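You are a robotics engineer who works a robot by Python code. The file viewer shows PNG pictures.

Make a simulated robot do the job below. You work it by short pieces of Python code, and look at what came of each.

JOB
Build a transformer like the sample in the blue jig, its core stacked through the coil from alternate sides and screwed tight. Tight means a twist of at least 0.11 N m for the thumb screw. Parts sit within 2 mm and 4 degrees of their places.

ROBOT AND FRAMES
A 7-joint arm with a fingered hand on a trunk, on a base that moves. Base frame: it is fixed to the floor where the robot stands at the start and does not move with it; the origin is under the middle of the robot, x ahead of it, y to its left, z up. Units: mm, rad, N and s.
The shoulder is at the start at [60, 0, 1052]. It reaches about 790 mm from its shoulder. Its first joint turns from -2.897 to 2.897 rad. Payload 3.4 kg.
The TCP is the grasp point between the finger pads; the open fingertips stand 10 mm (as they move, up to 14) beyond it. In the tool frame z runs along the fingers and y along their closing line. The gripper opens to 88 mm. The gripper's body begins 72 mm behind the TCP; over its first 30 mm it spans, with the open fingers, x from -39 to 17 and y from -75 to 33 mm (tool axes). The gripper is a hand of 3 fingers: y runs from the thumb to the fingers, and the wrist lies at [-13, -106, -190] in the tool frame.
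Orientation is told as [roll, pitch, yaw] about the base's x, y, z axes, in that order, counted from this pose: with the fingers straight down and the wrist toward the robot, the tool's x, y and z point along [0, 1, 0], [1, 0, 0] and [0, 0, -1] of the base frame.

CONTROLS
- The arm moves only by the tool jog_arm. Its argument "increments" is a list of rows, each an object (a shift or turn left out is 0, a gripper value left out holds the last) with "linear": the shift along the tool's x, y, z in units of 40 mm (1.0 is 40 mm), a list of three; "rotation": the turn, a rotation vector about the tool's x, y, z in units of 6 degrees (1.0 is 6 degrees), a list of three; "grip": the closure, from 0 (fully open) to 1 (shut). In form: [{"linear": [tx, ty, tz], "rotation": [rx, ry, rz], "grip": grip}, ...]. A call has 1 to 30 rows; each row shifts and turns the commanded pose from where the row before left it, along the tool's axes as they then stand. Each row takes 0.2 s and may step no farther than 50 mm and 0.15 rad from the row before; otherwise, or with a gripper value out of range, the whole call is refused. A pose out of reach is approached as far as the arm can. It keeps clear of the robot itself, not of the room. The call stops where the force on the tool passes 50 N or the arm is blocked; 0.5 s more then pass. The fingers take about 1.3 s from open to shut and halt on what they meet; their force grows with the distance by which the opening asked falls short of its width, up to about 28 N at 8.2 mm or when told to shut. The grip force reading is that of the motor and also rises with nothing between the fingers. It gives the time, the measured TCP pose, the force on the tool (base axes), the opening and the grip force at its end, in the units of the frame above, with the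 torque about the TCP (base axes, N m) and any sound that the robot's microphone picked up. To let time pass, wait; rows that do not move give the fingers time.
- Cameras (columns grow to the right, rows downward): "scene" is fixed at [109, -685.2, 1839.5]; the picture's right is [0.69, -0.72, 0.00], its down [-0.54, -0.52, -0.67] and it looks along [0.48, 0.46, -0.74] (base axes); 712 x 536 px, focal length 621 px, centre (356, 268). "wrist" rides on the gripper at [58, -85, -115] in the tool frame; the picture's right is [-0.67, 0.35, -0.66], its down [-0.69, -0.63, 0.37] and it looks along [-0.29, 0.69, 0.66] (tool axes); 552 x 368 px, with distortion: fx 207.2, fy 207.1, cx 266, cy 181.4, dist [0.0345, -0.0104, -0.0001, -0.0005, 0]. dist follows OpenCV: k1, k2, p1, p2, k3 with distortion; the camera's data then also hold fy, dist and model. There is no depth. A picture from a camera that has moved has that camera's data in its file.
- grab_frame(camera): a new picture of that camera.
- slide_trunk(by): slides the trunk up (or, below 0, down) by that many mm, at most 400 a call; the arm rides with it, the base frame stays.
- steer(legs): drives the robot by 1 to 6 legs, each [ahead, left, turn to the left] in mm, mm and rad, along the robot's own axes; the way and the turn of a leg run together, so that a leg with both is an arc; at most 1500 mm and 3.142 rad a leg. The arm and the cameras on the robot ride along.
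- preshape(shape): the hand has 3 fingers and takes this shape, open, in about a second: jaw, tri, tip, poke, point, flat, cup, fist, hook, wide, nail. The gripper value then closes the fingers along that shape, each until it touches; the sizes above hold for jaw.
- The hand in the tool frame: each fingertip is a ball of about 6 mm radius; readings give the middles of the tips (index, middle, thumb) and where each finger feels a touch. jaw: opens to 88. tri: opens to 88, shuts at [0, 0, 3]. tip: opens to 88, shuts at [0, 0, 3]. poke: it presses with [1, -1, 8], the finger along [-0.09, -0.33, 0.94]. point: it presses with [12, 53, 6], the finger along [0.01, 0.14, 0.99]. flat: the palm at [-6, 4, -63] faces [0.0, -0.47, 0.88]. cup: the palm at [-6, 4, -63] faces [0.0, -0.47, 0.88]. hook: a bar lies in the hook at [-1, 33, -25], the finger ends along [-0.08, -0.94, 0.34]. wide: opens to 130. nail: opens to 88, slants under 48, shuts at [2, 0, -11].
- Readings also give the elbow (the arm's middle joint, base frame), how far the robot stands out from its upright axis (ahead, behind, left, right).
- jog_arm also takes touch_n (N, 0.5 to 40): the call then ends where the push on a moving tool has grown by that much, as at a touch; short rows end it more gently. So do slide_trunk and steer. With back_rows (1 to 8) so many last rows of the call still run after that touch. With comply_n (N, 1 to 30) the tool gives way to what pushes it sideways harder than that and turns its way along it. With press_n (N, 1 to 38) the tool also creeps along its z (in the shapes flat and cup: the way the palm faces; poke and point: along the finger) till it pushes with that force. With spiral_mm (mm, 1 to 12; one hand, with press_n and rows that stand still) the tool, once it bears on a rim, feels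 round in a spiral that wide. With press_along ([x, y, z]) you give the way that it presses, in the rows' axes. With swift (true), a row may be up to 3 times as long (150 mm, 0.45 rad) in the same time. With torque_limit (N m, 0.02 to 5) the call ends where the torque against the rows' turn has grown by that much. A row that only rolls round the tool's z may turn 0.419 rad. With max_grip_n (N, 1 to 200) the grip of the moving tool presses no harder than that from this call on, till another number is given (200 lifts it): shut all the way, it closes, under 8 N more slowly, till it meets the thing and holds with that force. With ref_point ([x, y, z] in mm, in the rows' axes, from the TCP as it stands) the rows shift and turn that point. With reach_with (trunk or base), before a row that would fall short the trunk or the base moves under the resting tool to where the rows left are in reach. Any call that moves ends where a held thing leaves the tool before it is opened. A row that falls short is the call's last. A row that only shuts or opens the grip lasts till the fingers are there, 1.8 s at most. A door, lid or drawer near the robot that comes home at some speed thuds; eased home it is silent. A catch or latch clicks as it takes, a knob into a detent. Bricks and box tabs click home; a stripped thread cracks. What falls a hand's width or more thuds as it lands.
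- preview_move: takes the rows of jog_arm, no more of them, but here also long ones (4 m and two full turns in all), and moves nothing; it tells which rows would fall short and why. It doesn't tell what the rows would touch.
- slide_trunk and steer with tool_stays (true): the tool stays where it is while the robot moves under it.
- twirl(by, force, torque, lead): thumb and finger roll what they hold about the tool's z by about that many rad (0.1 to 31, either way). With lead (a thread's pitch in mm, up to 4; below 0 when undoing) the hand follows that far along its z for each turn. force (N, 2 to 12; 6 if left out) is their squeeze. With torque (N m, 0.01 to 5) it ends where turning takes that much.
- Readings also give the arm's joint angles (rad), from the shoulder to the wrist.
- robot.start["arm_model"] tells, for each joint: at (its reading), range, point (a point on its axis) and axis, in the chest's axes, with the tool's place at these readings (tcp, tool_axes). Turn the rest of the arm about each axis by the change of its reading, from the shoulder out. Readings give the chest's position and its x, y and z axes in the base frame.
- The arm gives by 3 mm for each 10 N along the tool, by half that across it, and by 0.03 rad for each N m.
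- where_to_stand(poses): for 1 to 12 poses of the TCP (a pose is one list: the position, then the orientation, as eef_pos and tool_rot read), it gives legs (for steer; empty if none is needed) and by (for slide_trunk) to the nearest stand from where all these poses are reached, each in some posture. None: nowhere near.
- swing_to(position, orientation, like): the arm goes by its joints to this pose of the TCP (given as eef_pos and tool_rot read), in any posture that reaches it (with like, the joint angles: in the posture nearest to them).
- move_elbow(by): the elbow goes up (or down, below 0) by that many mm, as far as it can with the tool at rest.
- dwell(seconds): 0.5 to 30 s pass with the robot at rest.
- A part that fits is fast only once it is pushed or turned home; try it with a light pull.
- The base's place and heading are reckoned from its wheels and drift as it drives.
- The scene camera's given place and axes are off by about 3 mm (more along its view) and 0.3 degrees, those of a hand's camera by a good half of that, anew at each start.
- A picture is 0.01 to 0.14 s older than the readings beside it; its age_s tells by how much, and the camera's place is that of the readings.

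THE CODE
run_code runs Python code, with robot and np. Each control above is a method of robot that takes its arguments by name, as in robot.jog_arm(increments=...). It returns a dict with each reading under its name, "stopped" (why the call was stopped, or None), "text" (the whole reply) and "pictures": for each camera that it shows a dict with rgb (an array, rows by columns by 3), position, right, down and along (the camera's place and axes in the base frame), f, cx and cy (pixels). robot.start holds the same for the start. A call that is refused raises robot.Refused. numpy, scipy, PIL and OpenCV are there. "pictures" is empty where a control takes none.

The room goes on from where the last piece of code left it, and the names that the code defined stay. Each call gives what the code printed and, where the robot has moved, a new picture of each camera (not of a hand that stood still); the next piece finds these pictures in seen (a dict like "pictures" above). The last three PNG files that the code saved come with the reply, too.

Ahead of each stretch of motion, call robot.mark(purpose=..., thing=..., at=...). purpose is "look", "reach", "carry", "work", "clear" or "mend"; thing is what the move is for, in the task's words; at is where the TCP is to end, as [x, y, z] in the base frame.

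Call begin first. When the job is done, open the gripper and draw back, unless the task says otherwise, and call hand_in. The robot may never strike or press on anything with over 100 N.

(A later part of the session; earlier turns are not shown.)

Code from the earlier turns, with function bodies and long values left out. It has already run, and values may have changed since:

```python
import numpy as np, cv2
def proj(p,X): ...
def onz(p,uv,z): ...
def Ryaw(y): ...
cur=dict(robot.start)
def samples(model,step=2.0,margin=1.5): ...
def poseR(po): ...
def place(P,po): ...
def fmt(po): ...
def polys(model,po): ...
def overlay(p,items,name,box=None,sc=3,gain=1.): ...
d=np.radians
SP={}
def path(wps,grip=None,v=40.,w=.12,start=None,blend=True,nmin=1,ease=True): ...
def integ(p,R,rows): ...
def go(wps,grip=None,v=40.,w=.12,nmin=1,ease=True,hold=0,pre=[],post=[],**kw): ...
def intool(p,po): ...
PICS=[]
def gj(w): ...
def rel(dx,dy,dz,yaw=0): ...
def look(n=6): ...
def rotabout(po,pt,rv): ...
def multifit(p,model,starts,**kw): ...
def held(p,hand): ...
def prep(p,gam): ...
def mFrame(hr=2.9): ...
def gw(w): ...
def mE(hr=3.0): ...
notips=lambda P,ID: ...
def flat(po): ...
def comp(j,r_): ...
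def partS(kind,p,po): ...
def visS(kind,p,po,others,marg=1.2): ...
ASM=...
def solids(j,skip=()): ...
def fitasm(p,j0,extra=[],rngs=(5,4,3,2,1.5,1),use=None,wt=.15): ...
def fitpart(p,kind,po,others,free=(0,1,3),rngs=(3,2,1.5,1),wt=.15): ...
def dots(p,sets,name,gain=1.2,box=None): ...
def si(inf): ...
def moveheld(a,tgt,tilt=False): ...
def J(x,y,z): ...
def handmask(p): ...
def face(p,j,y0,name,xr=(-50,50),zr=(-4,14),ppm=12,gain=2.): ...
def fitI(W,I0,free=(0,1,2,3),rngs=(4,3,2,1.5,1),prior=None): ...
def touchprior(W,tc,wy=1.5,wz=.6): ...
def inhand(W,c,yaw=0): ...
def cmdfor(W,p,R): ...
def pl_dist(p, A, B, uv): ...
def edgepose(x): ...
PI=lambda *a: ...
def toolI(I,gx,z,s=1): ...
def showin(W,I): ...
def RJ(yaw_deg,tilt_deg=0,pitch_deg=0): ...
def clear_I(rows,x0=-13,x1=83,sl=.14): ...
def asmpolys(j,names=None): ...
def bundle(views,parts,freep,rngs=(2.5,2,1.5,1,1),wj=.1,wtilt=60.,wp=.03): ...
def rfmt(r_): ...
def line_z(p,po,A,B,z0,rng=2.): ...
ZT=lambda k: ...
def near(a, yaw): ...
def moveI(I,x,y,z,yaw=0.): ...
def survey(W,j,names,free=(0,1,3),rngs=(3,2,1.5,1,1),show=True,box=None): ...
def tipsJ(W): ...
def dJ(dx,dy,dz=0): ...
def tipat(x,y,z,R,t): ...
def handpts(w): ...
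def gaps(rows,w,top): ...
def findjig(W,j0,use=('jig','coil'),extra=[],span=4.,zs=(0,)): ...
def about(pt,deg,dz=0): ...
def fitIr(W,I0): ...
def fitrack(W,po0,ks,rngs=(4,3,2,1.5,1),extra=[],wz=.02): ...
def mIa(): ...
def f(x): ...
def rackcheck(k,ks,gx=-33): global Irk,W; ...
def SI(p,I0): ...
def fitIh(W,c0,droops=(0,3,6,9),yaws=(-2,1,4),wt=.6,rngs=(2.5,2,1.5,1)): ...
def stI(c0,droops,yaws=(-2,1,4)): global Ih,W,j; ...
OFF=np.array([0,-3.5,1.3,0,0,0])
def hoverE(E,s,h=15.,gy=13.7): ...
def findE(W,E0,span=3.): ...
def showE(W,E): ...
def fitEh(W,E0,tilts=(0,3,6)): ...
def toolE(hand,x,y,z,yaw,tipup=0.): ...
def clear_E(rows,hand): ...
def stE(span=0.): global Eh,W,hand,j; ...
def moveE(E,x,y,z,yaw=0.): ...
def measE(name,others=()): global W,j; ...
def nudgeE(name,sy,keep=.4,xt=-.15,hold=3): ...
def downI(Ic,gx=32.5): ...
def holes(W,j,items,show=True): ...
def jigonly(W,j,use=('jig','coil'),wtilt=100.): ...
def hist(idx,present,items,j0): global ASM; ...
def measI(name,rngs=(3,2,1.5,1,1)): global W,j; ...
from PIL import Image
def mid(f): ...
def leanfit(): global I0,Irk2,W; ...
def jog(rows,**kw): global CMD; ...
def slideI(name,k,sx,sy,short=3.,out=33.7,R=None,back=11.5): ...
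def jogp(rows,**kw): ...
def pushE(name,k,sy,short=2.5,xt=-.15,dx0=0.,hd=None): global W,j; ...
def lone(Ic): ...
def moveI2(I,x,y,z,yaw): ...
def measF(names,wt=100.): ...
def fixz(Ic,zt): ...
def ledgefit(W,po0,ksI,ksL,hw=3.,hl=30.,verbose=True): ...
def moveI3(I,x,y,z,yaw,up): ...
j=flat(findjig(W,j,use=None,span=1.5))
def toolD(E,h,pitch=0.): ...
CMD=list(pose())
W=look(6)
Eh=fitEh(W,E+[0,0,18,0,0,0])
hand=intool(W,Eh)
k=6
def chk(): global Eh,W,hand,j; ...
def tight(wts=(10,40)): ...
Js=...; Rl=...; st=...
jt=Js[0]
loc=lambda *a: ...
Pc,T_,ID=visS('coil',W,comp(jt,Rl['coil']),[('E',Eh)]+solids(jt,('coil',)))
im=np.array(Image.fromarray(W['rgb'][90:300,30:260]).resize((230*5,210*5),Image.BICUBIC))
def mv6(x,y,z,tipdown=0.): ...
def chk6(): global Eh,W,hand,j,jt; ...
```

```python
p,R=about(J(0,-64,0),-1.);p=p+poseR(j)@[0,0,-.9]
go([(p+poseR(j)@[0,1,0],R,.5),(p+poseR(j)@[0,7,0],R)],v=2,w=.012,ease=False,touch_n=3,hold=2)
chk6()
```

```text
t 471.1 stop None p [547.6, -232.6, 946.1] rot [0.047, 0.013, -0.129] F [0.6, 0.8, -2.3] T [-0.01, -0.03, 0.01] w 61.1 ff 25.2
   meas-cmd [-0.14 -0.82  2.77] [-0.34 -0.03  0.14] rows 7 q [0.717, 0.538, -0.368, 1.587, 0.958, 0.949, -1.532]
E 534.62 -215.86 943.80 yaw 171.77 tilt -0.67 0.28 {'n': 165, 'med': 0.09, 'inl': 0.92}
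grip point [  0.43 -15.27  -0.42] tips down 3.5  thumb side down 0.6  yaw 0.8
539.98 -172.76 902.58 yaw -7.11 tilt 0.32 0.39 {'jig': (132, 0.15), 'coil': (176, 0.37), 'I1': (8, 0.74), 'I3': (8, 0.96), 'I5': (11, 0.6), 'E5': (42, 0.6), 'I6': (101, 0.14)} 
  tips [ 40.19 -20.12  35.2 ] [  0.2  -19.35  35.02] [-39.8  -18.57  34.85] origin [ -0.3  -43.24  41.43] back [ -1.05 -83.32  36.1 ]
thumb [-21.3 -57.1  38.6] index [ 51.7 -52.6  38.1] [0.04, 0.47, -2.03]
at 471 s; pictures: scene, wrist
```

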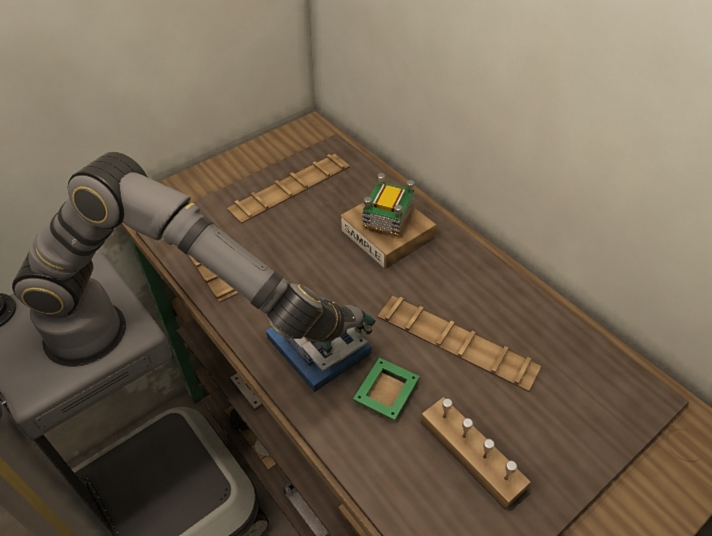

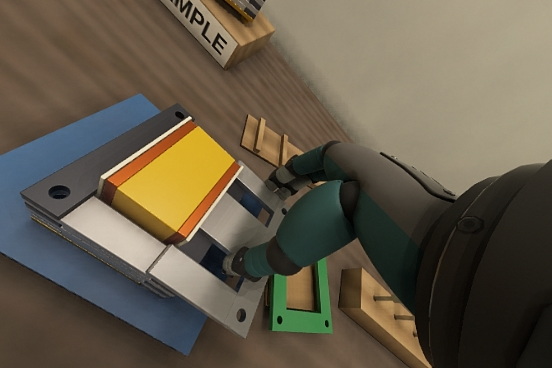

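```python
p,R=about(J(0,-22,0),.6)
go([(p+poseR(j)@[0,10.2,.55],R)],v=2.6,w=.012,ease=False,touch_n=3,hold=2)
chk6()
```

```text
t 472.5 stop None p [550.2, -222.0, 944.9] rot [0.049, 0.013, -0.12] F [-0.2, -0.6, -1.8] T [0.01, -0.02, 0.01] w 61.1 ff 24.5
   meas-cmd [ 0.81 -0.45  1.02] [-0.22 -0.05  0.06] rows 6 q [0.702, 0.506, -0.363, 1.63, 0.956, 0.93, -1.539]
E 535.79 -206.25 944.44 yaw 173.29 tilt -0.51 0.37 {'n': 154, 'med': 0.094, 'inl': 0.88}
grip point [ -0.12 -15.3   -0.5 ] tips down 3.4  thumb side down 0.4  yaw -0.2
539.31 -173.24 902.95 yaw -7.17 tilt 0.33 0.27 {'jig': (133, 0.15), 'coil': (172, 0.35), 'I1': (7, 0.78), 'I3': (6, 1.23), 'I5': (7, 0.18), 'E5': (34, 0.56), 'I6': (104, 0.18)} 
  tips [40.21 -8.75 35.31] [ 0.21 -9.07 35.31] [-39.79  -9.39  35.31] origin [  0.4  -32.98  41.66] back [  0.72 -73.06  36.26]
thumb [-20.2 -46.5  38.8] index [ 52.8 -41.3  38.2] [-0.17, -0.42, -2.28]
at 473 s; pictures: scene, wrist
```

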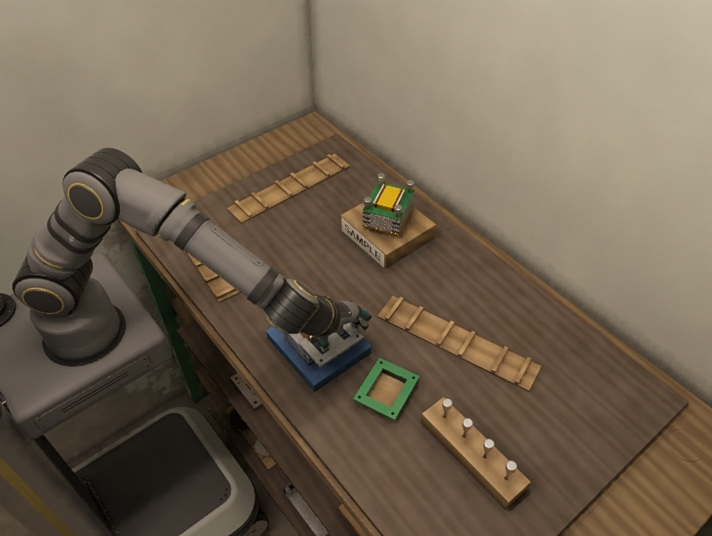

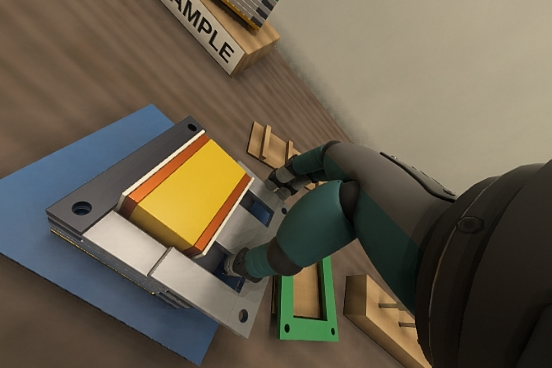

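```python
go([(dJ(-.4,0,-.5),CMD[1])],v=2,ease=False,post=[{'grip':gj(66)},{},{}])
W=look(10);prep(W,1.)
E0=comp(jt,np.array([0,-33,ZT(6),np.pi,0,0]));E0[3]=near(Eh,E0[3])
Eh,inf=multifit(W,mE(),[rotabout(E0,J(0,-40,34.8),poseR(E0)[:,0]*d(t)) for t in(0,-2,-4)],free=(0,1,2,3,4,5),rngs=(3,2,1.5,1),keep=notips,prior=lambda q:np.r_[.1*(q[:3]-E0[:3]),3*(q[4:]-E0[4:])])
print(si(inf));jt=tight((30,));j=flat(jt);print(tipsJ(W),cur.get('touch'))
overlay(W,[polys(mE(),Eh)],'w.png',gain=1.2,box=(30,90,330,368),sc=3.6)
```

```text
t 473.8 stop None p [551.8, -222.8, 944.0] rot [0.049, 0.012, -0.119] F [0.0, -0.4, -0.6] T [-0.04, 0.02, 0.02] w 65.8 ff 0.0
   meas-cmd [ 2.81 -1.3   0.62] [-0.23 -0.1   0.11] rows 4 q [0.702, 0.508, -0.361, 1.63, 0.958, 0.93, -1.541]
{'n': 153, 'med': 0.112, 'inl': 0.91}
539.14 -173.18 903.43 yaw -7.12 tilt 0.27 0.18 {'jig': (133, 0.16), 'coil': (173, 0.34), 'I1': (8, 0.75), 'I3': (6, 1.04), 'I5': (7, 0.43), 'E5': (34, 0.63), 'I6': (104, 0.16)} 
  tips [40.01 -8.75 36.24] [ 1.000e-02 -9.100e+00  3.582e+01] [-39.99  -9.45  35.41] origin [  0.17 -33.32  40.85] back [  0.6  -73.04  33.24]
[[ 52.7 -42.1  35.4]
 [ 53.7 -55.8  35.2]
 [-22.3 -46.5  37.5]] None
at 474 s; pictures: scene, wrist, w.png
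```

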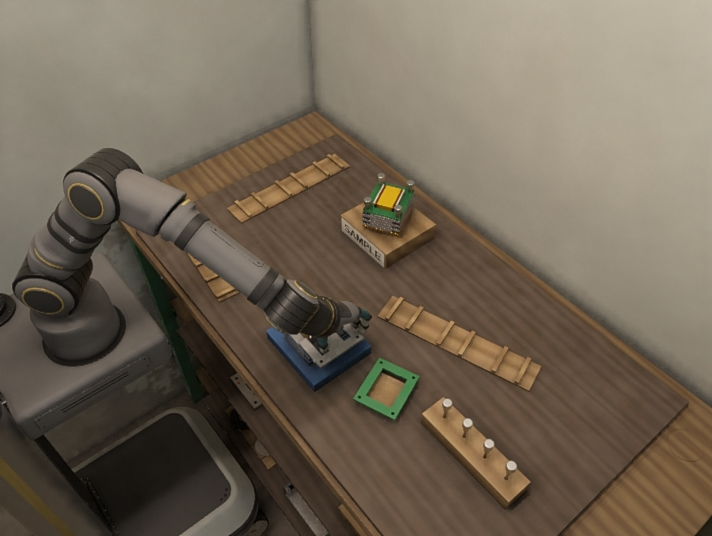

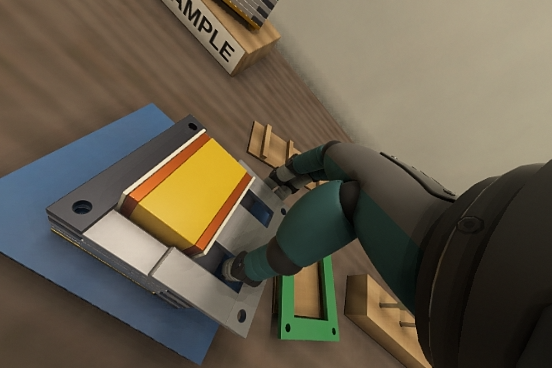

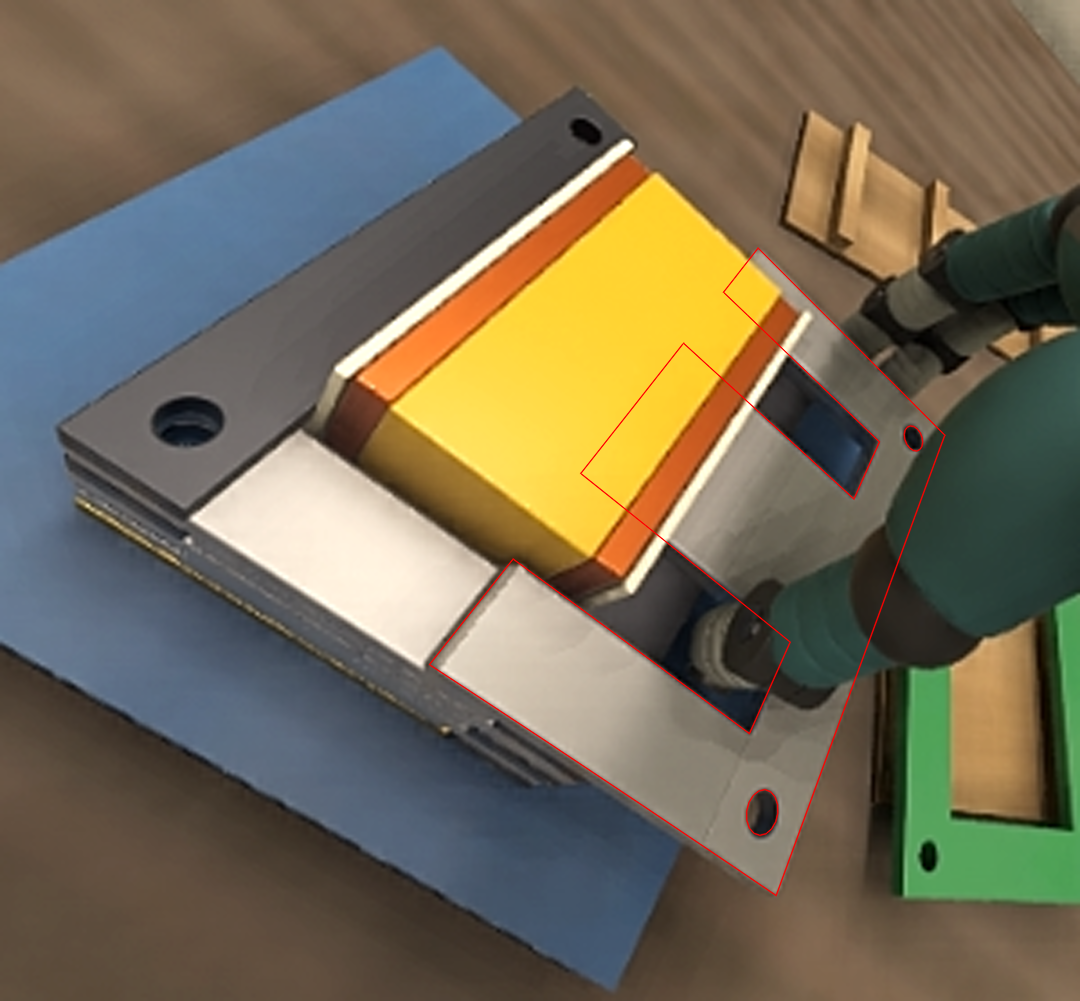

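```python
ASM['E6']=(ASM['E1'][0],np.array([.2,-33.1,ZT(6),np.pi+d(.5),0,0]))
pushE('E6',6,-1,dx0=.3,xt=-.4,short=3.,hd=-3.5)
j_=jigonly(W,j);print(fmt(j_));h=holes(W,j_,[('E6-',-40.4,-35,ZT(6)),('E6+',39.6,-35,ZT(6)),('I6-',-40.45,31.55,ZT(6)),('I6+',39.55,31.55,ZT(6))])
```

```text
t 477.7 stop None p [533.6, -224.6, 945.0] rot [0.003, 0.004, -0.179] F [0.3, 0.2, -0.3] T [0.0, 0.0, 0.04] w 66.8 ff 1.0
   meas-cmd [ 1.26 -0.57  1.87] [0.21 0.19 0.36] rows 18 q [0.71, 0.438, -0.363, 1.731, 0.97, 0.84, -1.574]
jig 538.89 -173.40 902.74 yaw -7.05 tilt 0.30 0.04
  coil dx 0.02 dy -0.09 dz -7.65 dyaw -0.19 (170, 0.29)
  E6 dx -0.19 dy -3.45 dz 40.80 dyaw 0.25 (122, 0.11)
[[37.4, -47.7, 36.4], [37.1, -62.6, 36.4], [-38.2, -48.7, 37.6]] [None, None, [5.9, -38.4, 0.9]]
538.88 -173.40 902.78 yaw -7.04 tilt 0.28 0.10
  E6- x -40.18 y -35.71 r 3.16 n 15 | per mm of z: -0.36 0.41
  E6+ x 40.01 y -35.34 r 3.02 n 16 | per mm of z: -1.06 0.41
  I6- x -40.45 y 31.66 r 3.25 n 16 | per mm of z: -0.36 -0.17
  I6+ x 39.70 y 31.40 r 3.06 n 16 | per mm of z: -1.06 -0.17
at 478 s; pictures: scene, wrist, w.png
```

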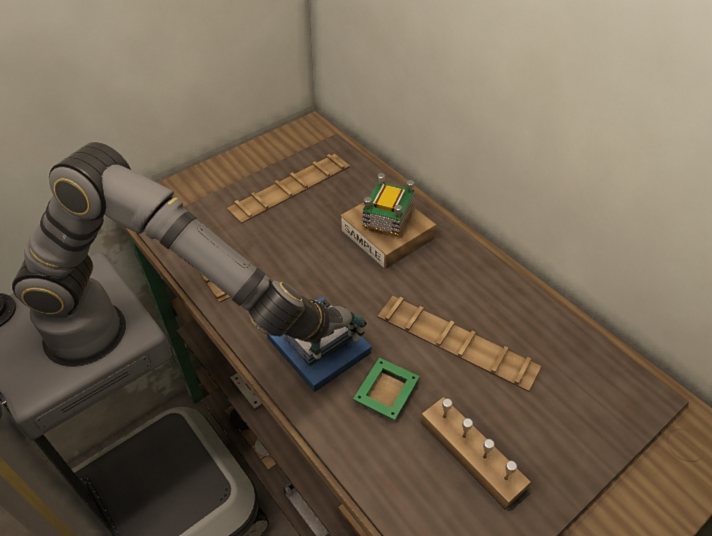

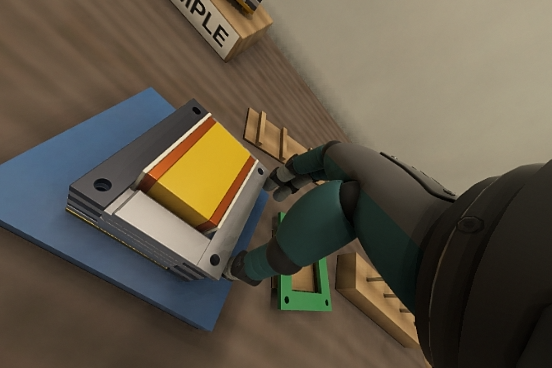

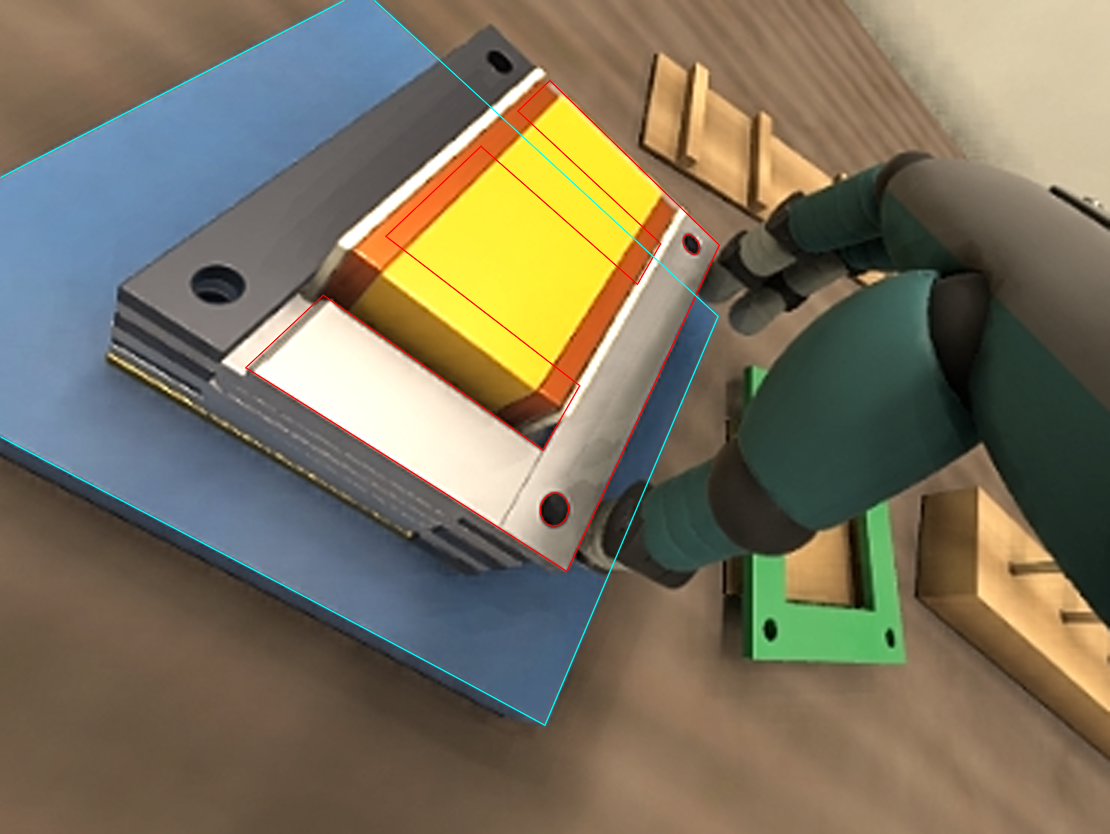

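```python
p,R=about(J(0,-43,0),-.25);go([(p+poseR(j)@[-.3,3.2,.3],R)],v=1.5,ease=False,hold=3)
def top6():
    global W,j,j_
    ASM['E6'][1][[0,1,3]]=[-.3,-.2,np.pi]
    W=look(8);prep(W,1.);j,inf=fitasm(W,j,rngs=(3,2,1.5,1,1));j=flat(j);j_=jigonly(W,j);print(fmt(j_),cur.get('touch'))
    return holes(W,j_,[('E6-',-40.4,-32.3,ZT(6)),('E6+',39.6,-32.3,ZT(6)),('I6-',-40.45,31.7,ZT(6)),('I6+',39.55,31.7,ZT(6))])
h=top6()
```

```text
t 479.5 stop None p [533.4, -221.3, 945.6] rot [-0.002, -0.004, -0.189] F [-0.4, -0.3, -0.6] T [0.03, 0.01, 0.01] w 63.3 ff 1.6
   meas-cmd [ 1.   -0.49  2.17] [-0.16 -0.2   0.04] rows 6 q [0.707, 0.421, -0.361, 1.758, 0.979, 0.82, -1.581]
539.33 -173.09 902.25 yaw -7.09 tilt 0.23 0.12 [None, None, [5.6, -35.5, 1.1]]
  E6- x -40.50 y -32.49 r 3.09 n 14 | per mm of z: -0.37 0.42
  E6+ x 39.70 y -33.17 r 2.98 n 11 | per mm of z: -1.07 0.42
  I6- x -40.45 y 31.66 r 3.25 n 16 | per mm of z: -0.37 -0.13
  I6+ x 39.71 y 31.50 r 2.96 n 16 | per mm of z: -1.07 -0.13
at 480 s; pictures: scene, wrist
```

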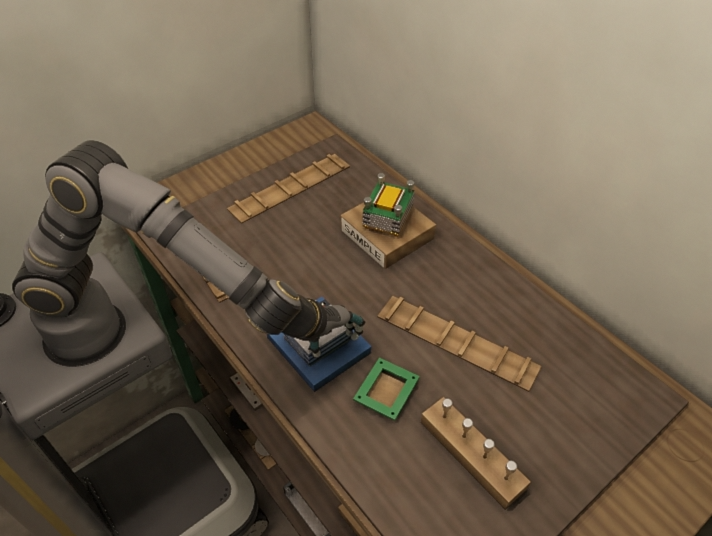

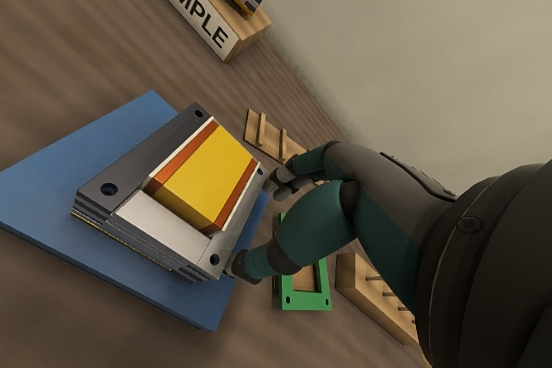

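```python
p,R=about(J(-40,-42,0),.5);go([(p+poseR(j)@[0,.35,0],R)],v=1.5,ease=False,hold=3)
h=top6();measE('E6',('I6',))
```

```text
t 481.0 stop None p [534.1, -221.2, 944.6] rot [-0.002, -0.003, -0.183] F [-1.1, 0.0, 0.8] T [-0.01, -0.01, -0.02] w 65.5 ff 0.7
   meas-cmd [ 1.56 -1.07  1.17] [-0.14 -0.15 -0.11] rows 4 q [0.707, 0.422, -0.36, 1.756, 0.977, 0.826, -1.587]
538.98 -172.96 902.27 yaw -7.14 tilt 0.22 0.10 [[10.4, 36.5, 2.1], None, None]
  E6- x -40.33 y -31.90 r 3.14 n 16 | per mm of z: -0.37 0.42
  E6+ x 39.79 y -31.87 r 3.01 n 11 | per mm of z: -1.07 0.42
  I6- x -40.50 y 31.89 r 3.24 n 16 | per mm of z: -0.37 -0.13
  I6+ x 39.68 y 31.96 r 2.92 n 16 | per mm of z: -1.07 -0.13
jig 539.02 -172.86 902.09 yaw -7.16 tilt 0.10 -0.09
  coil dx 0.25 dy -0.32 dz -7.65 dyaw -0.15 (170, 0.24)
  E6 dx -0.01 dy -0.09 dz 40.80 dyaw -0.03 (115, 0.11)
  I6 dx -0.09 dy 31.73 dz 40.80 dyaw 0.03 (104, 0.14)
[[37.1, -44.8, 37.6], [36.9, -59.3, 37.7], [-37.5, -45.9, 38.6]] [[10.4, 36.5, 2.1], None, None]
at 481 s; pictures: scene, wrist, w.png
```

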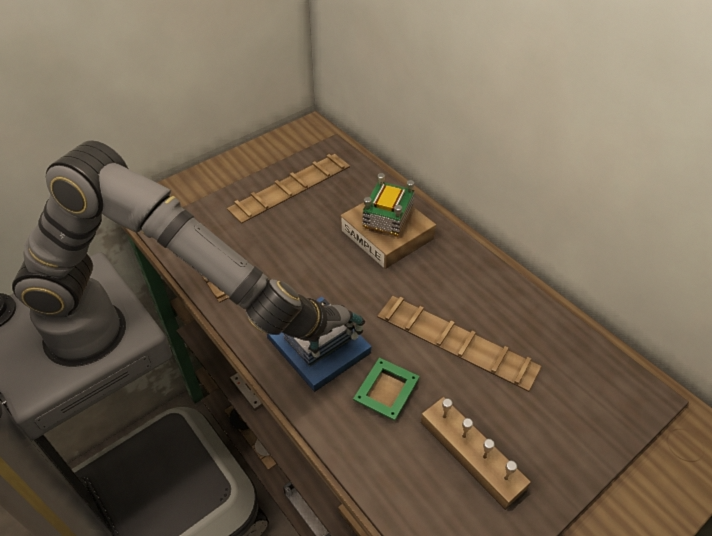

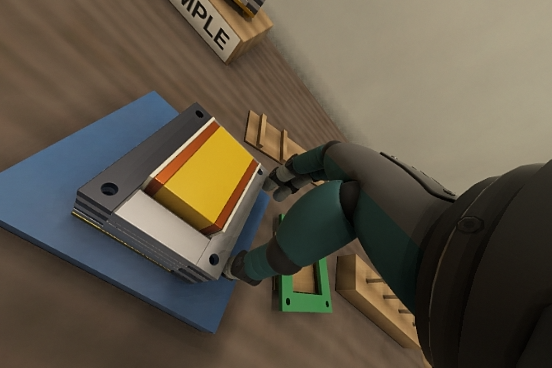

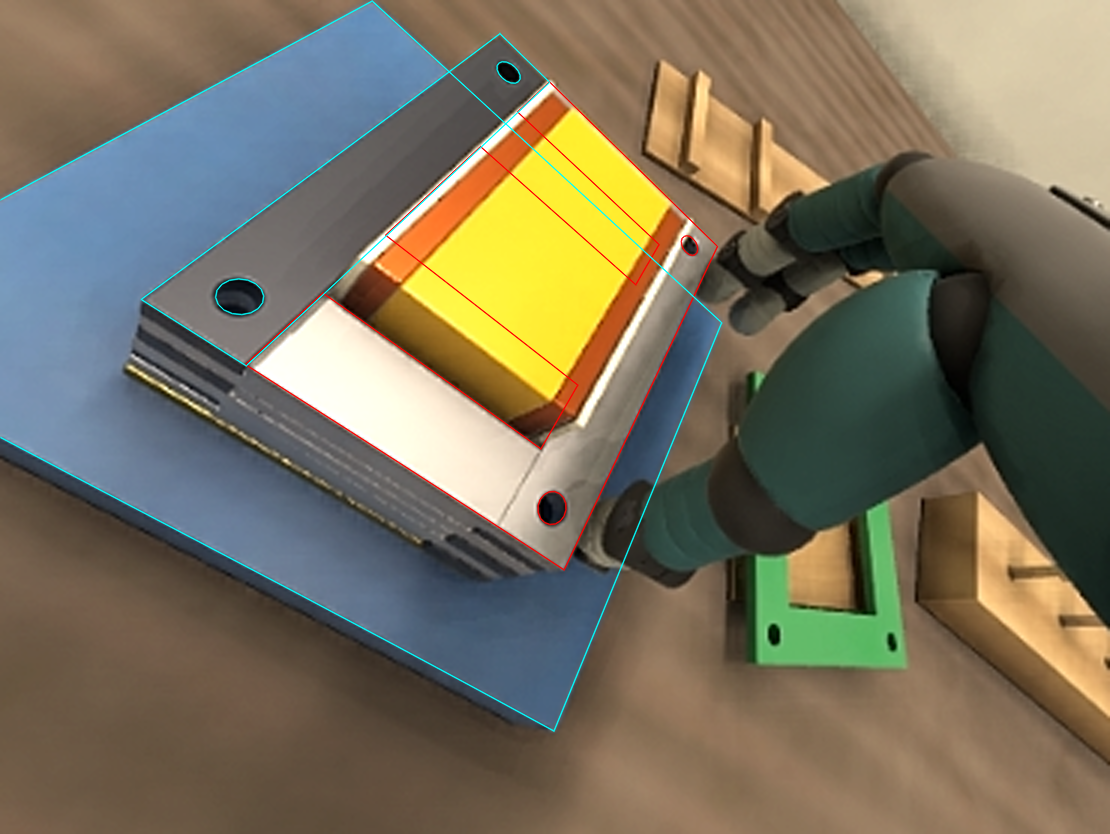

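```python
ASM['E6'][1][[0,1,3]]=[-.27,.1,np.pi];ASM['I6'][1][[0,1,3]]=[-.4,31.9,0];j=flat(j_)
print(ASM['brass'],gj(88),gj(80),gj(70))
G=SP['green']+OFF;G[2]=900.
W=PICS[-1];prep(W,1.)
G,inf=multifit(W,mFrame(),[G+[a,b_,0,0,0,0] for a in(-4,0,4) for b_ in(-4,0,4)],free=(0,1,2,3),rngs=(4,3,2,1.5,1),prior=lambda q:np.r_[.1*(q[2]-899)]);print(fmt(G),si(inf))
overlay(W,[polys(mFrame(),G)],'w.png',gain=1.2,box=(240,180,400,340),sc=6)
```

```text
('frame', array([-4.5000000e-01, -1.0000000e-01,  4.8000000e+00,  1.3962634e-03,
        0.0000000e+00,  0.0000000e+00])) 0.0 0.09090909090909094 0.20454545454545459
552.28 -330.26 897.18 yaw 14.63 {'n': 170, 'med': 0.092, 'inl': 0.99}
at 481 s; pictures: w.png
```

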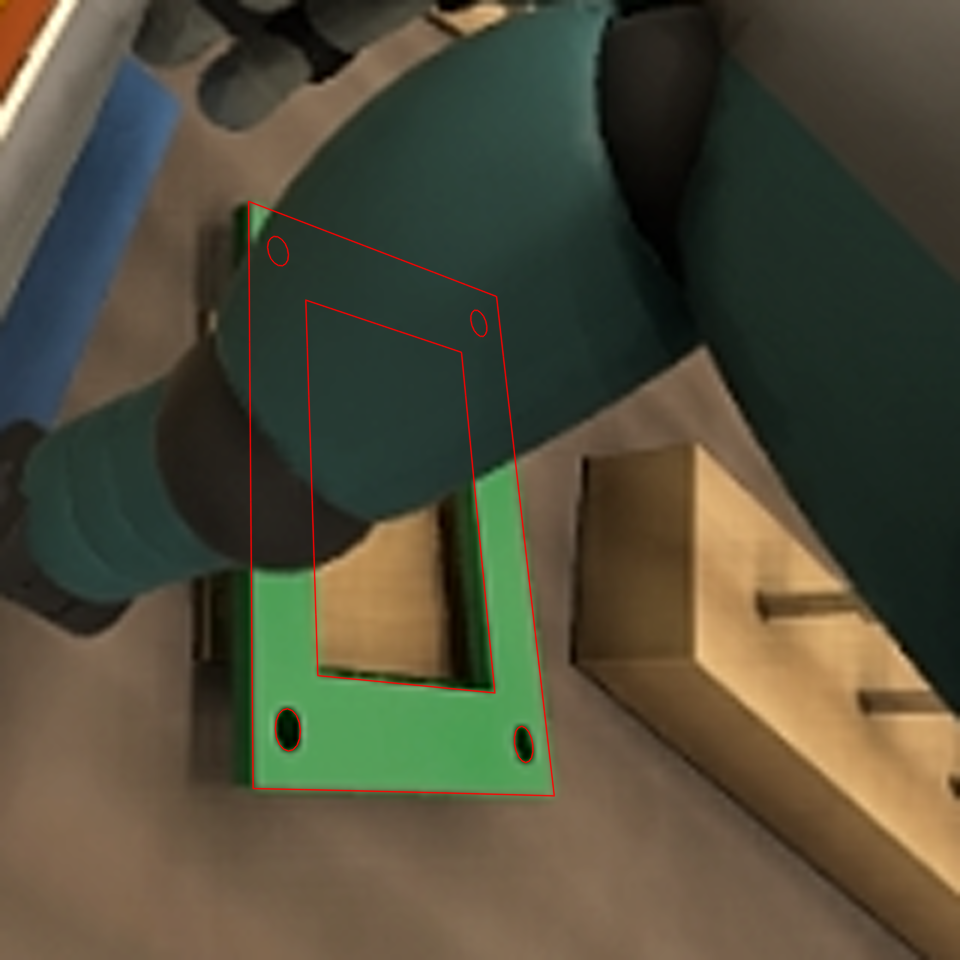

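```python
for u,v in((575,662),(585,458)):
    X=np.ravel(onz(W,[[u/6+240,v/6+180]],880.7));print(X.round(1),((X-G[:3])@poseR(G)).round(1))
def toolG(G,h,gx=1.5): return place([[gx,0,h]],G)[0],Ryaw(G[3]-np.pi/2)
p,R=toolG(G+[0,0,1.5,0,0,0],18)
pre=path([(dJ(0,-4,0),CMD[1])],v=5,start=tuple(CMD));st=integ(CMD[0],CMD[1],pre)[-1]
rows=pre+path([(dJ(2,-30,2),RJ(-8),10),(p+[-3,12,18],Ryaw(d(-62)),15),(p,R)],grip=(0.,2),v=28,w=.145,start=st)+[{},{}]
gaps(rows,88,41)
Rg=RJ(-90);r2=path([(p-[0,0,19],R,1),(p+[0,0,60],R,20),(J(0,0,80),Rg,10),(J(0,0,46),Rg)],v=45,w=.14,start=(p,R),ease=False)
print(len(rows),len(r2),robot.preview_move(increments=rows+r2)['text'][:300])
```

```text
[ 549.6 -413.4  880.7] [-23.6 -79.8 -16.5]
[ 598.5 -417.7  880.7] [ 22.6 -96.3 -16.5]
tcp xyz | gap to coil, stack, jig
[[  -1    1    5    9   14   19   23   28   31   33   34   34   34]
 [ -52  -66  -85  -96 -106 -117 -128 -138 -147 -152 -154 -154 -154]
 [  41   42   42   40   38   37   35   32   25   18   14   14   14]
 [  21   32   43   46   51   56   62   67   72   75   76   76   76]
 [   2   14   26   30   35   40   45   51   56   58   60   60   60]
 [  31   32   32   30   29   29   29   30   28   27   27   27   27]]
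13 7 every row is in reach
fingertips at the last pose, as now bent (base frame): [[541.0, -210.0, 945.0], [527.0, -210.0, 946.0], [545.0, -136.0, 946.0]]
at 481 s; pictures: scene, wrist
```

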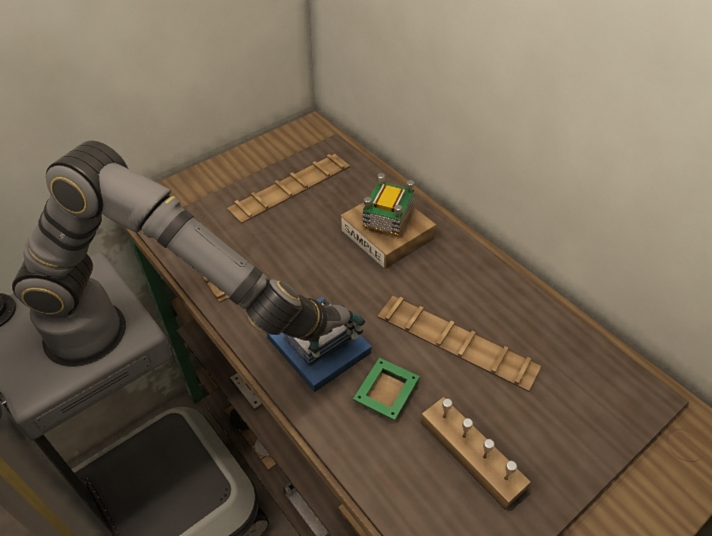

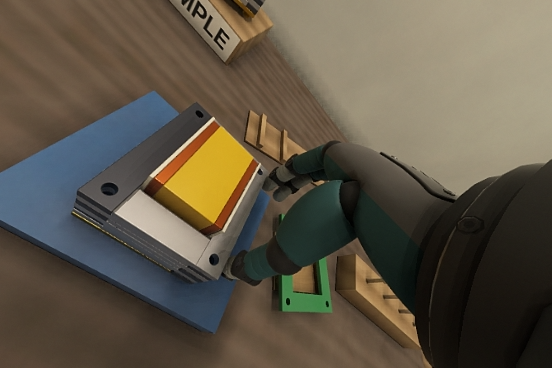

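```python
robot.mark(purpose='reach',thing='green frame',at=[float(a) for a in p-[0,0,19]])
jog(rows)
def findG(G0,span=3.,free=(0,1,2,3)):
    global W
    W=look(8);prep(W,1.)
    q,inf=multifit(W,mFrame(),[G0+[a,b_,0,0,0,0] for a in(-span,0,span) for b_ in(-span,0,span)],free=free,rngs=(4,3,2,1.5,1),prior=lambda q:np.r_[.1*(q[2]-G0[2]),3*(q[4:]-G0[4:])])
    c,Rr=intool(W,q);print('G',fmt(q),si(inf),'centre in tool',c.round(2),'x axis',Rr[:,0].round(3),'y axis',Rr[:,1].round(3),cur['fingertips'],cur.get('touch'));return q
G=findG(G+[0,0,1.5,0,0,0])
overlay(W,[polys(mFrame(),G)],'w.png',gain=1.2)
```

```text
t 483.6 stop None p [556.8, -329.1, 920.1] rot [-0.003, 0.002, -1.31] F [-0.4, 0.4, -0.5] T [0.01, 0.03, 0.01] w 86.6 ff 0.1
   meas-cmd [3.07 0.78 3.42] [0.07 0.2  0.31] rows 13 q [0.244, 0.862, -0.909, 1.456, 0.792, 0.529, -0.133]
G 551.20 -332.49 896.46 yaw 14.61 {'n': 225, 'med': 0.122, 'inl': 0.98} centre in tool [-3.06  1.88 20.22] x axis [ 1.     0.006 -0.003] y axis [ 0.006 -1.     0.   ] [[4.9, 49.5, 1.8], [-8.3, 50.6, 2.8], [-0.1, -49.5, 1.0]] None
at 484 s; pictures: scene, wrist, w.png
```

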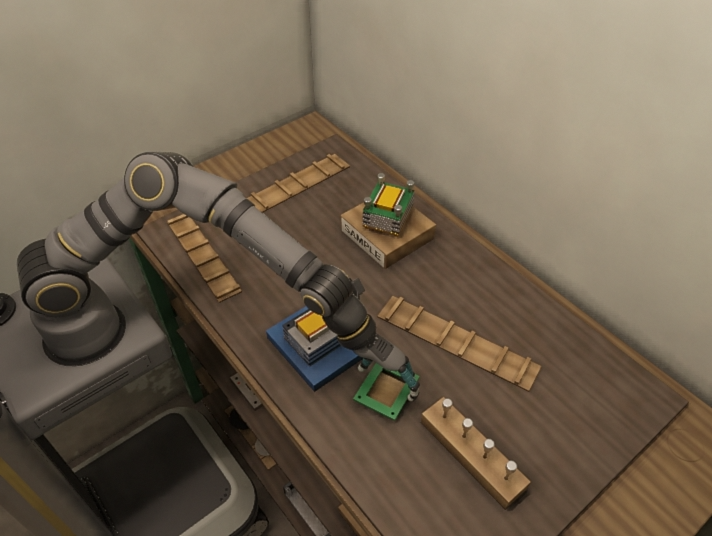

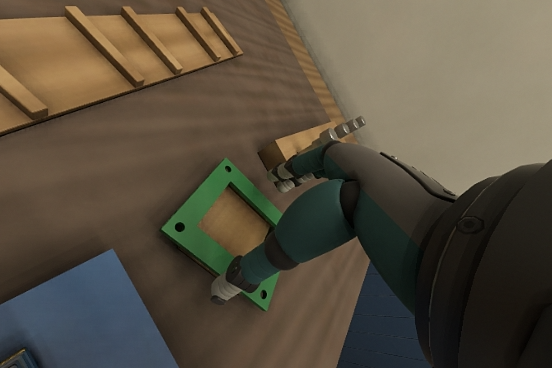

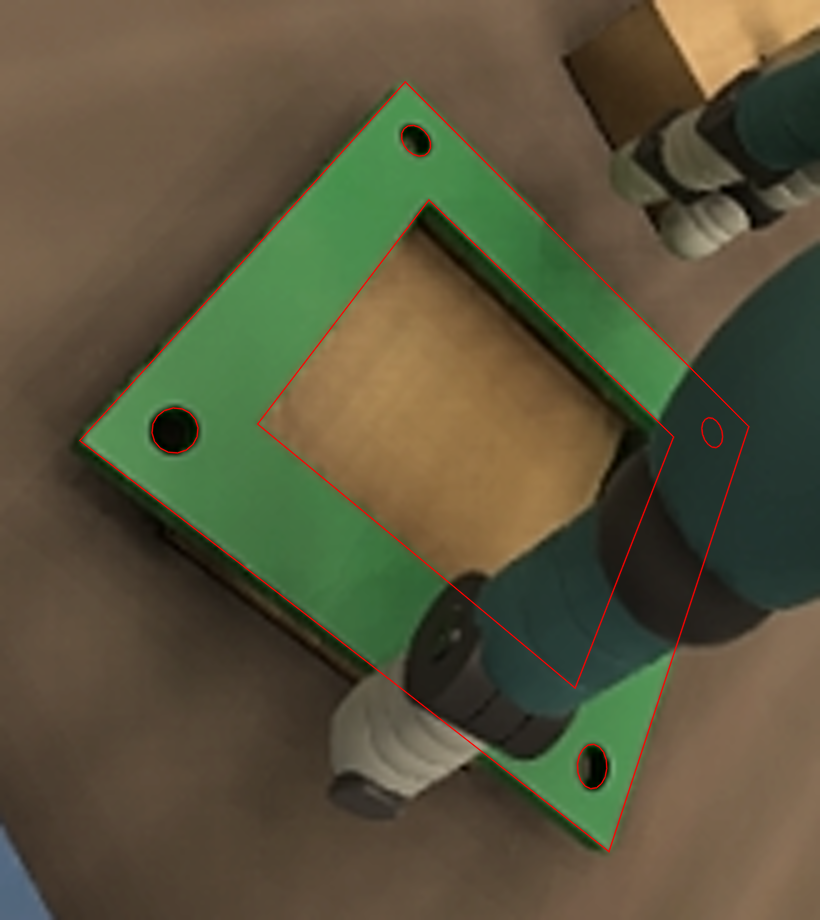

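```python
def sideview(P_,x0=0.,yr=(-70,-10),zr=(-50,15),ppm=10):
    ys=np.arange(yr[0],yr[1],1/ppm);zs=np.arange(zr[0],zr[1],1/ppm);Y,Z=np.meshgrid(ys,zs)
    X=P_['tp']+np.c_[np.full(Y.size,x0),Y.ravel(),Z.ravel()]@P_['tR'].T;uv=proj(P_,X).reshape(*Y.shape,2).astype(np.float32)
    im=cv2.remap(np.clip(P_['rgb']*1.5,0,255).astype(np.uint8),uv[...,0],uv[...,1],cv2.INTER_CUBIC)
    for y in range(int(yr[0]),int(yr[1]),10): cv2.line(im,((y-yr[0])*ppm,0),((y-yr[0])*ppm,12),(255,255,0),1);cv2.putText(im,str(y),((y-yr[0])*ppm+2,24),0,.45,(255,255,0),1)
    for z in range(int(zr[0]),int(zr[1]),10): cv2.line(im,(0,(z-zr[0])*ppm),(12,(z-zr[0])*ppm),(255,255,0),1);cv2.putText(im,str(z),(14,(z-zr[0])*ppm+5),0,.45,(255,255,0),1)
    return im
sel=[PICS[-1]]+[next(P_ for P_ in PICS[::-1] if abs(P_['tips'][2][1]-t)<1.2) for t in(-45.4,-36)]
print([P_['tips'] for P_ in sel])
Image.fromarray(np.hstack([sideview(P_,ppm=8) for P_ in sel])).save('w.png')
Image.fromarray(np.hstack([sideview(P_,x0=5.,yr=(10,70),ppm=8) for P_ in sel])).save('w2.png')
```

```text
[array([[  4.9,  49.5,   1.8],
       [ -8.3,  50.6,   2.8],
       [ -0.1, -49.5,   1. ]]), array([[  4.5,  44.3,   4.5],
       [ -8.8,  44.5,   2.6],
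       [  0.5, -45.4,   2.4]]), array([[  5. ,  37.4,   3.9],
       [ -9.4,  38. ,   3.8],
       [ -0.3, -37. ,   2.6]])]
at 484 s; pictures: w.png, w2.png
```

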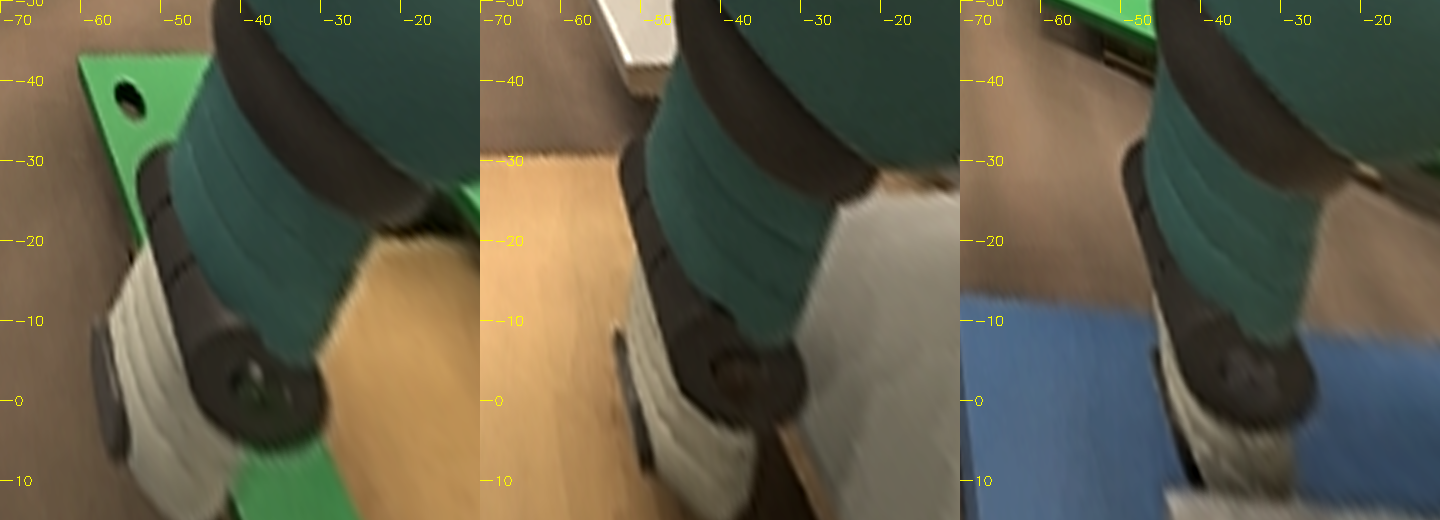

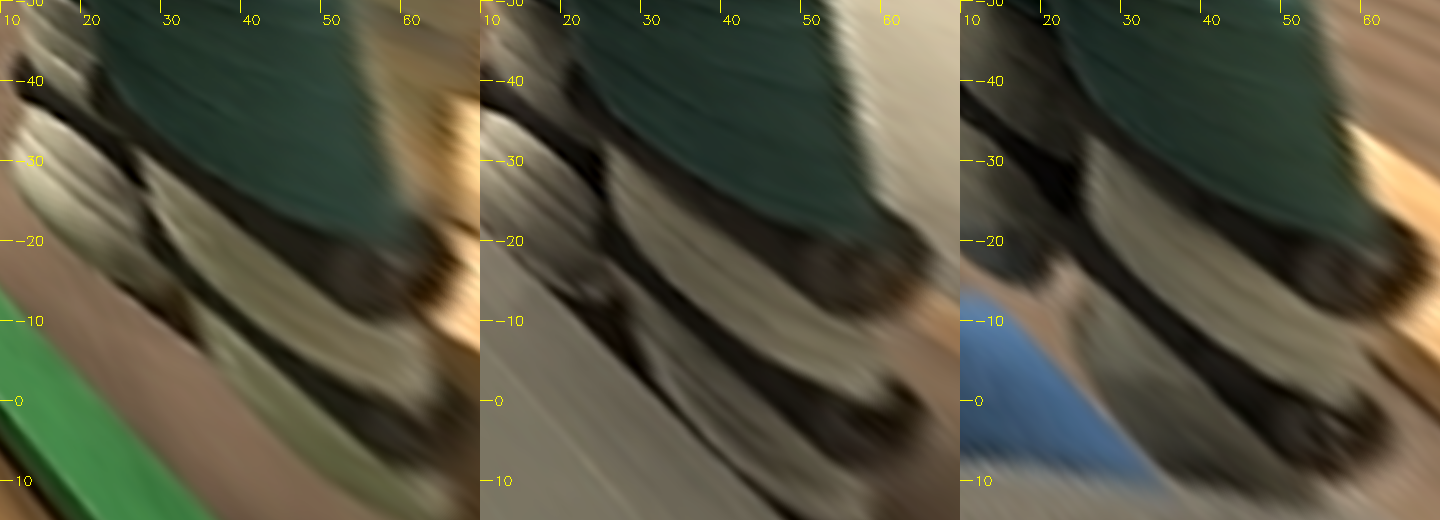

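```python
c,Rr=intool(W,G);p,R=rel(c[0]+1,c[1]-.8,c[2]+1.,d(-.3))
jogp(path([(p+[0,0,11],R,3),(p,R)],v=5,start=tuple(CMD))+[{},{}],touch_n=4)
G=findG(G,span=1.5)
overlay(W,[polys(mFrame(),G)],'w.png',gain=1.2)
```

```text
t 485.4 stop None p [553.6, -331.1, 897.8] rot [-0.003, 0.0, -1.319] F [0.2, -0.7, -1.0] T [0.01, 0.0, -0.01] w 86.6 ff 0.1
   meas-cmd [1.59 0.34 2.34] [-0.04  0.17  0.09] rows 8 q [0.271, 0.894, -0.871, 1.463, 0.815, 0.48, -0.145]
G 551.82 -331.73 897.30 yaw 14.59 {'n': 222, 'med': 0.097, 'inl': 0.95} centre in tool [-0.26  0.23 -1.84] x axis [ 1.    -0.002 -0.002] y axis [-0.002 -1.     0.   ] [[4.9, 49.5, 1.8], [-8.3, 50.6, 2.8], [-0.1, -49.5, 1.0]] None
at 485 s; pictures: scene, wrist, w.png
```

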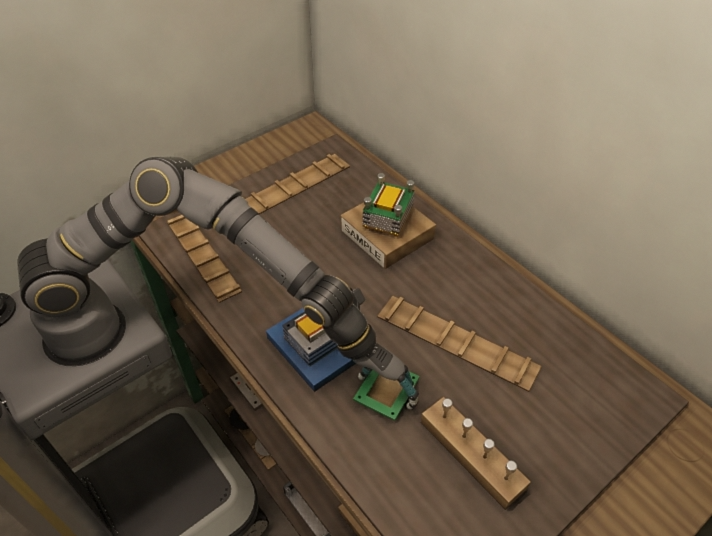

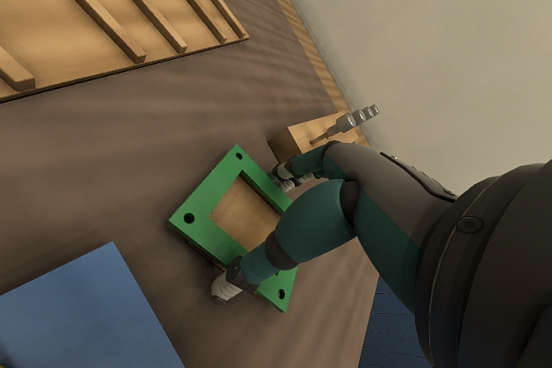

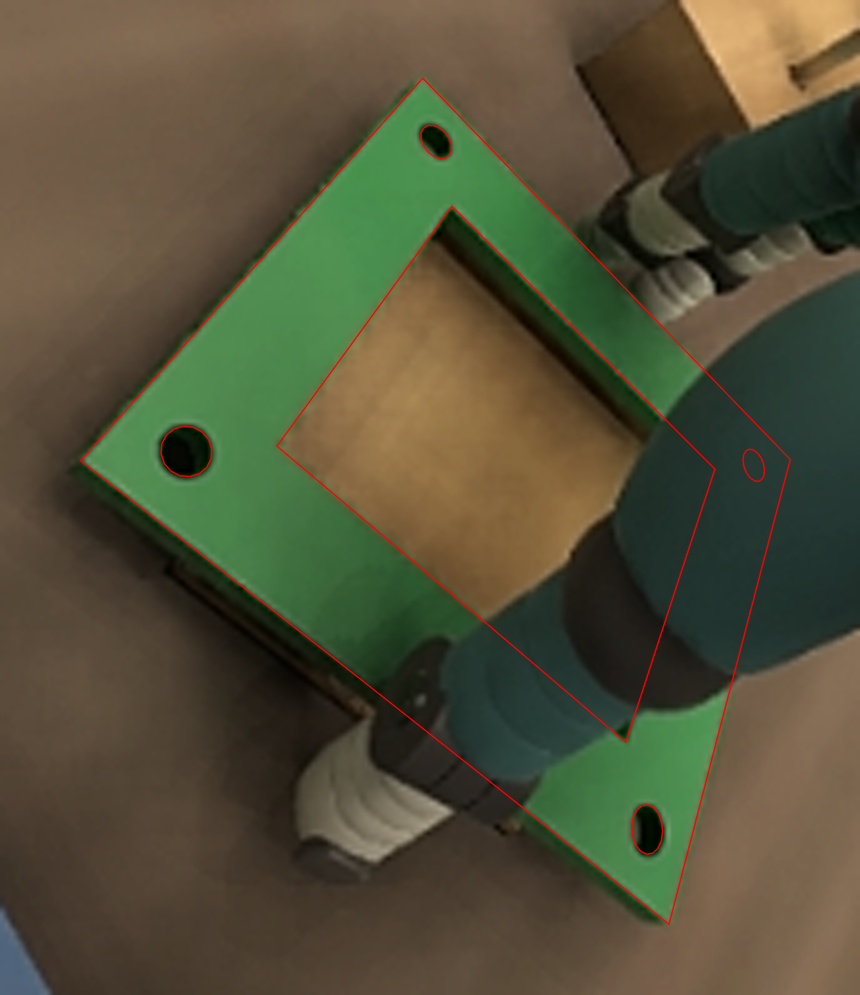

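```python
go([rel(.6,-.3,-1.1)],v=2,ease=False,post=[{},{'grip':gj(82)},{'grip':gj(77)},{'grip':gj(71)},{}])
G=findG(G,span=1.5,free=(0,1,2,3,4,5))
```

```text
t 487.2 stop None p [554.9, -331.0, 900.0] rot [-0.003, 0.0, -1.319] F [-0.3, 2.1, 3.7] T [0.11, 0.03, 0.0] w 80.3 ff 28.2
   meas-cmd [2.38 0.   3.44] [-0.04  0.17  0.09] rows 6 q [0.267, 0.89, -0.874, 1.464, 0.812, 0.487, -0.141]
G 551.77 -332.43 896.28 yaw 14.67 tilt 0.35 -0.13 {'n': 218, 'med': 0.107, 'inl': 0.95} centre in tool [-1.08  1.19  0.28] x axis [ 1.    -0.003 -0.007] y axis [-0.004 -1.    -0.004] [[4.5, 44.2, 3.9], [-9.8, 44.1, 4.7], [-0.1, -43.8, 2.5]] [[5.1, 39.5, 0.2], [-10.2, 40.2, 3.4], [-0.2, -40.2, 1.4]]
at 487 s; pictures: scene, wrist
```

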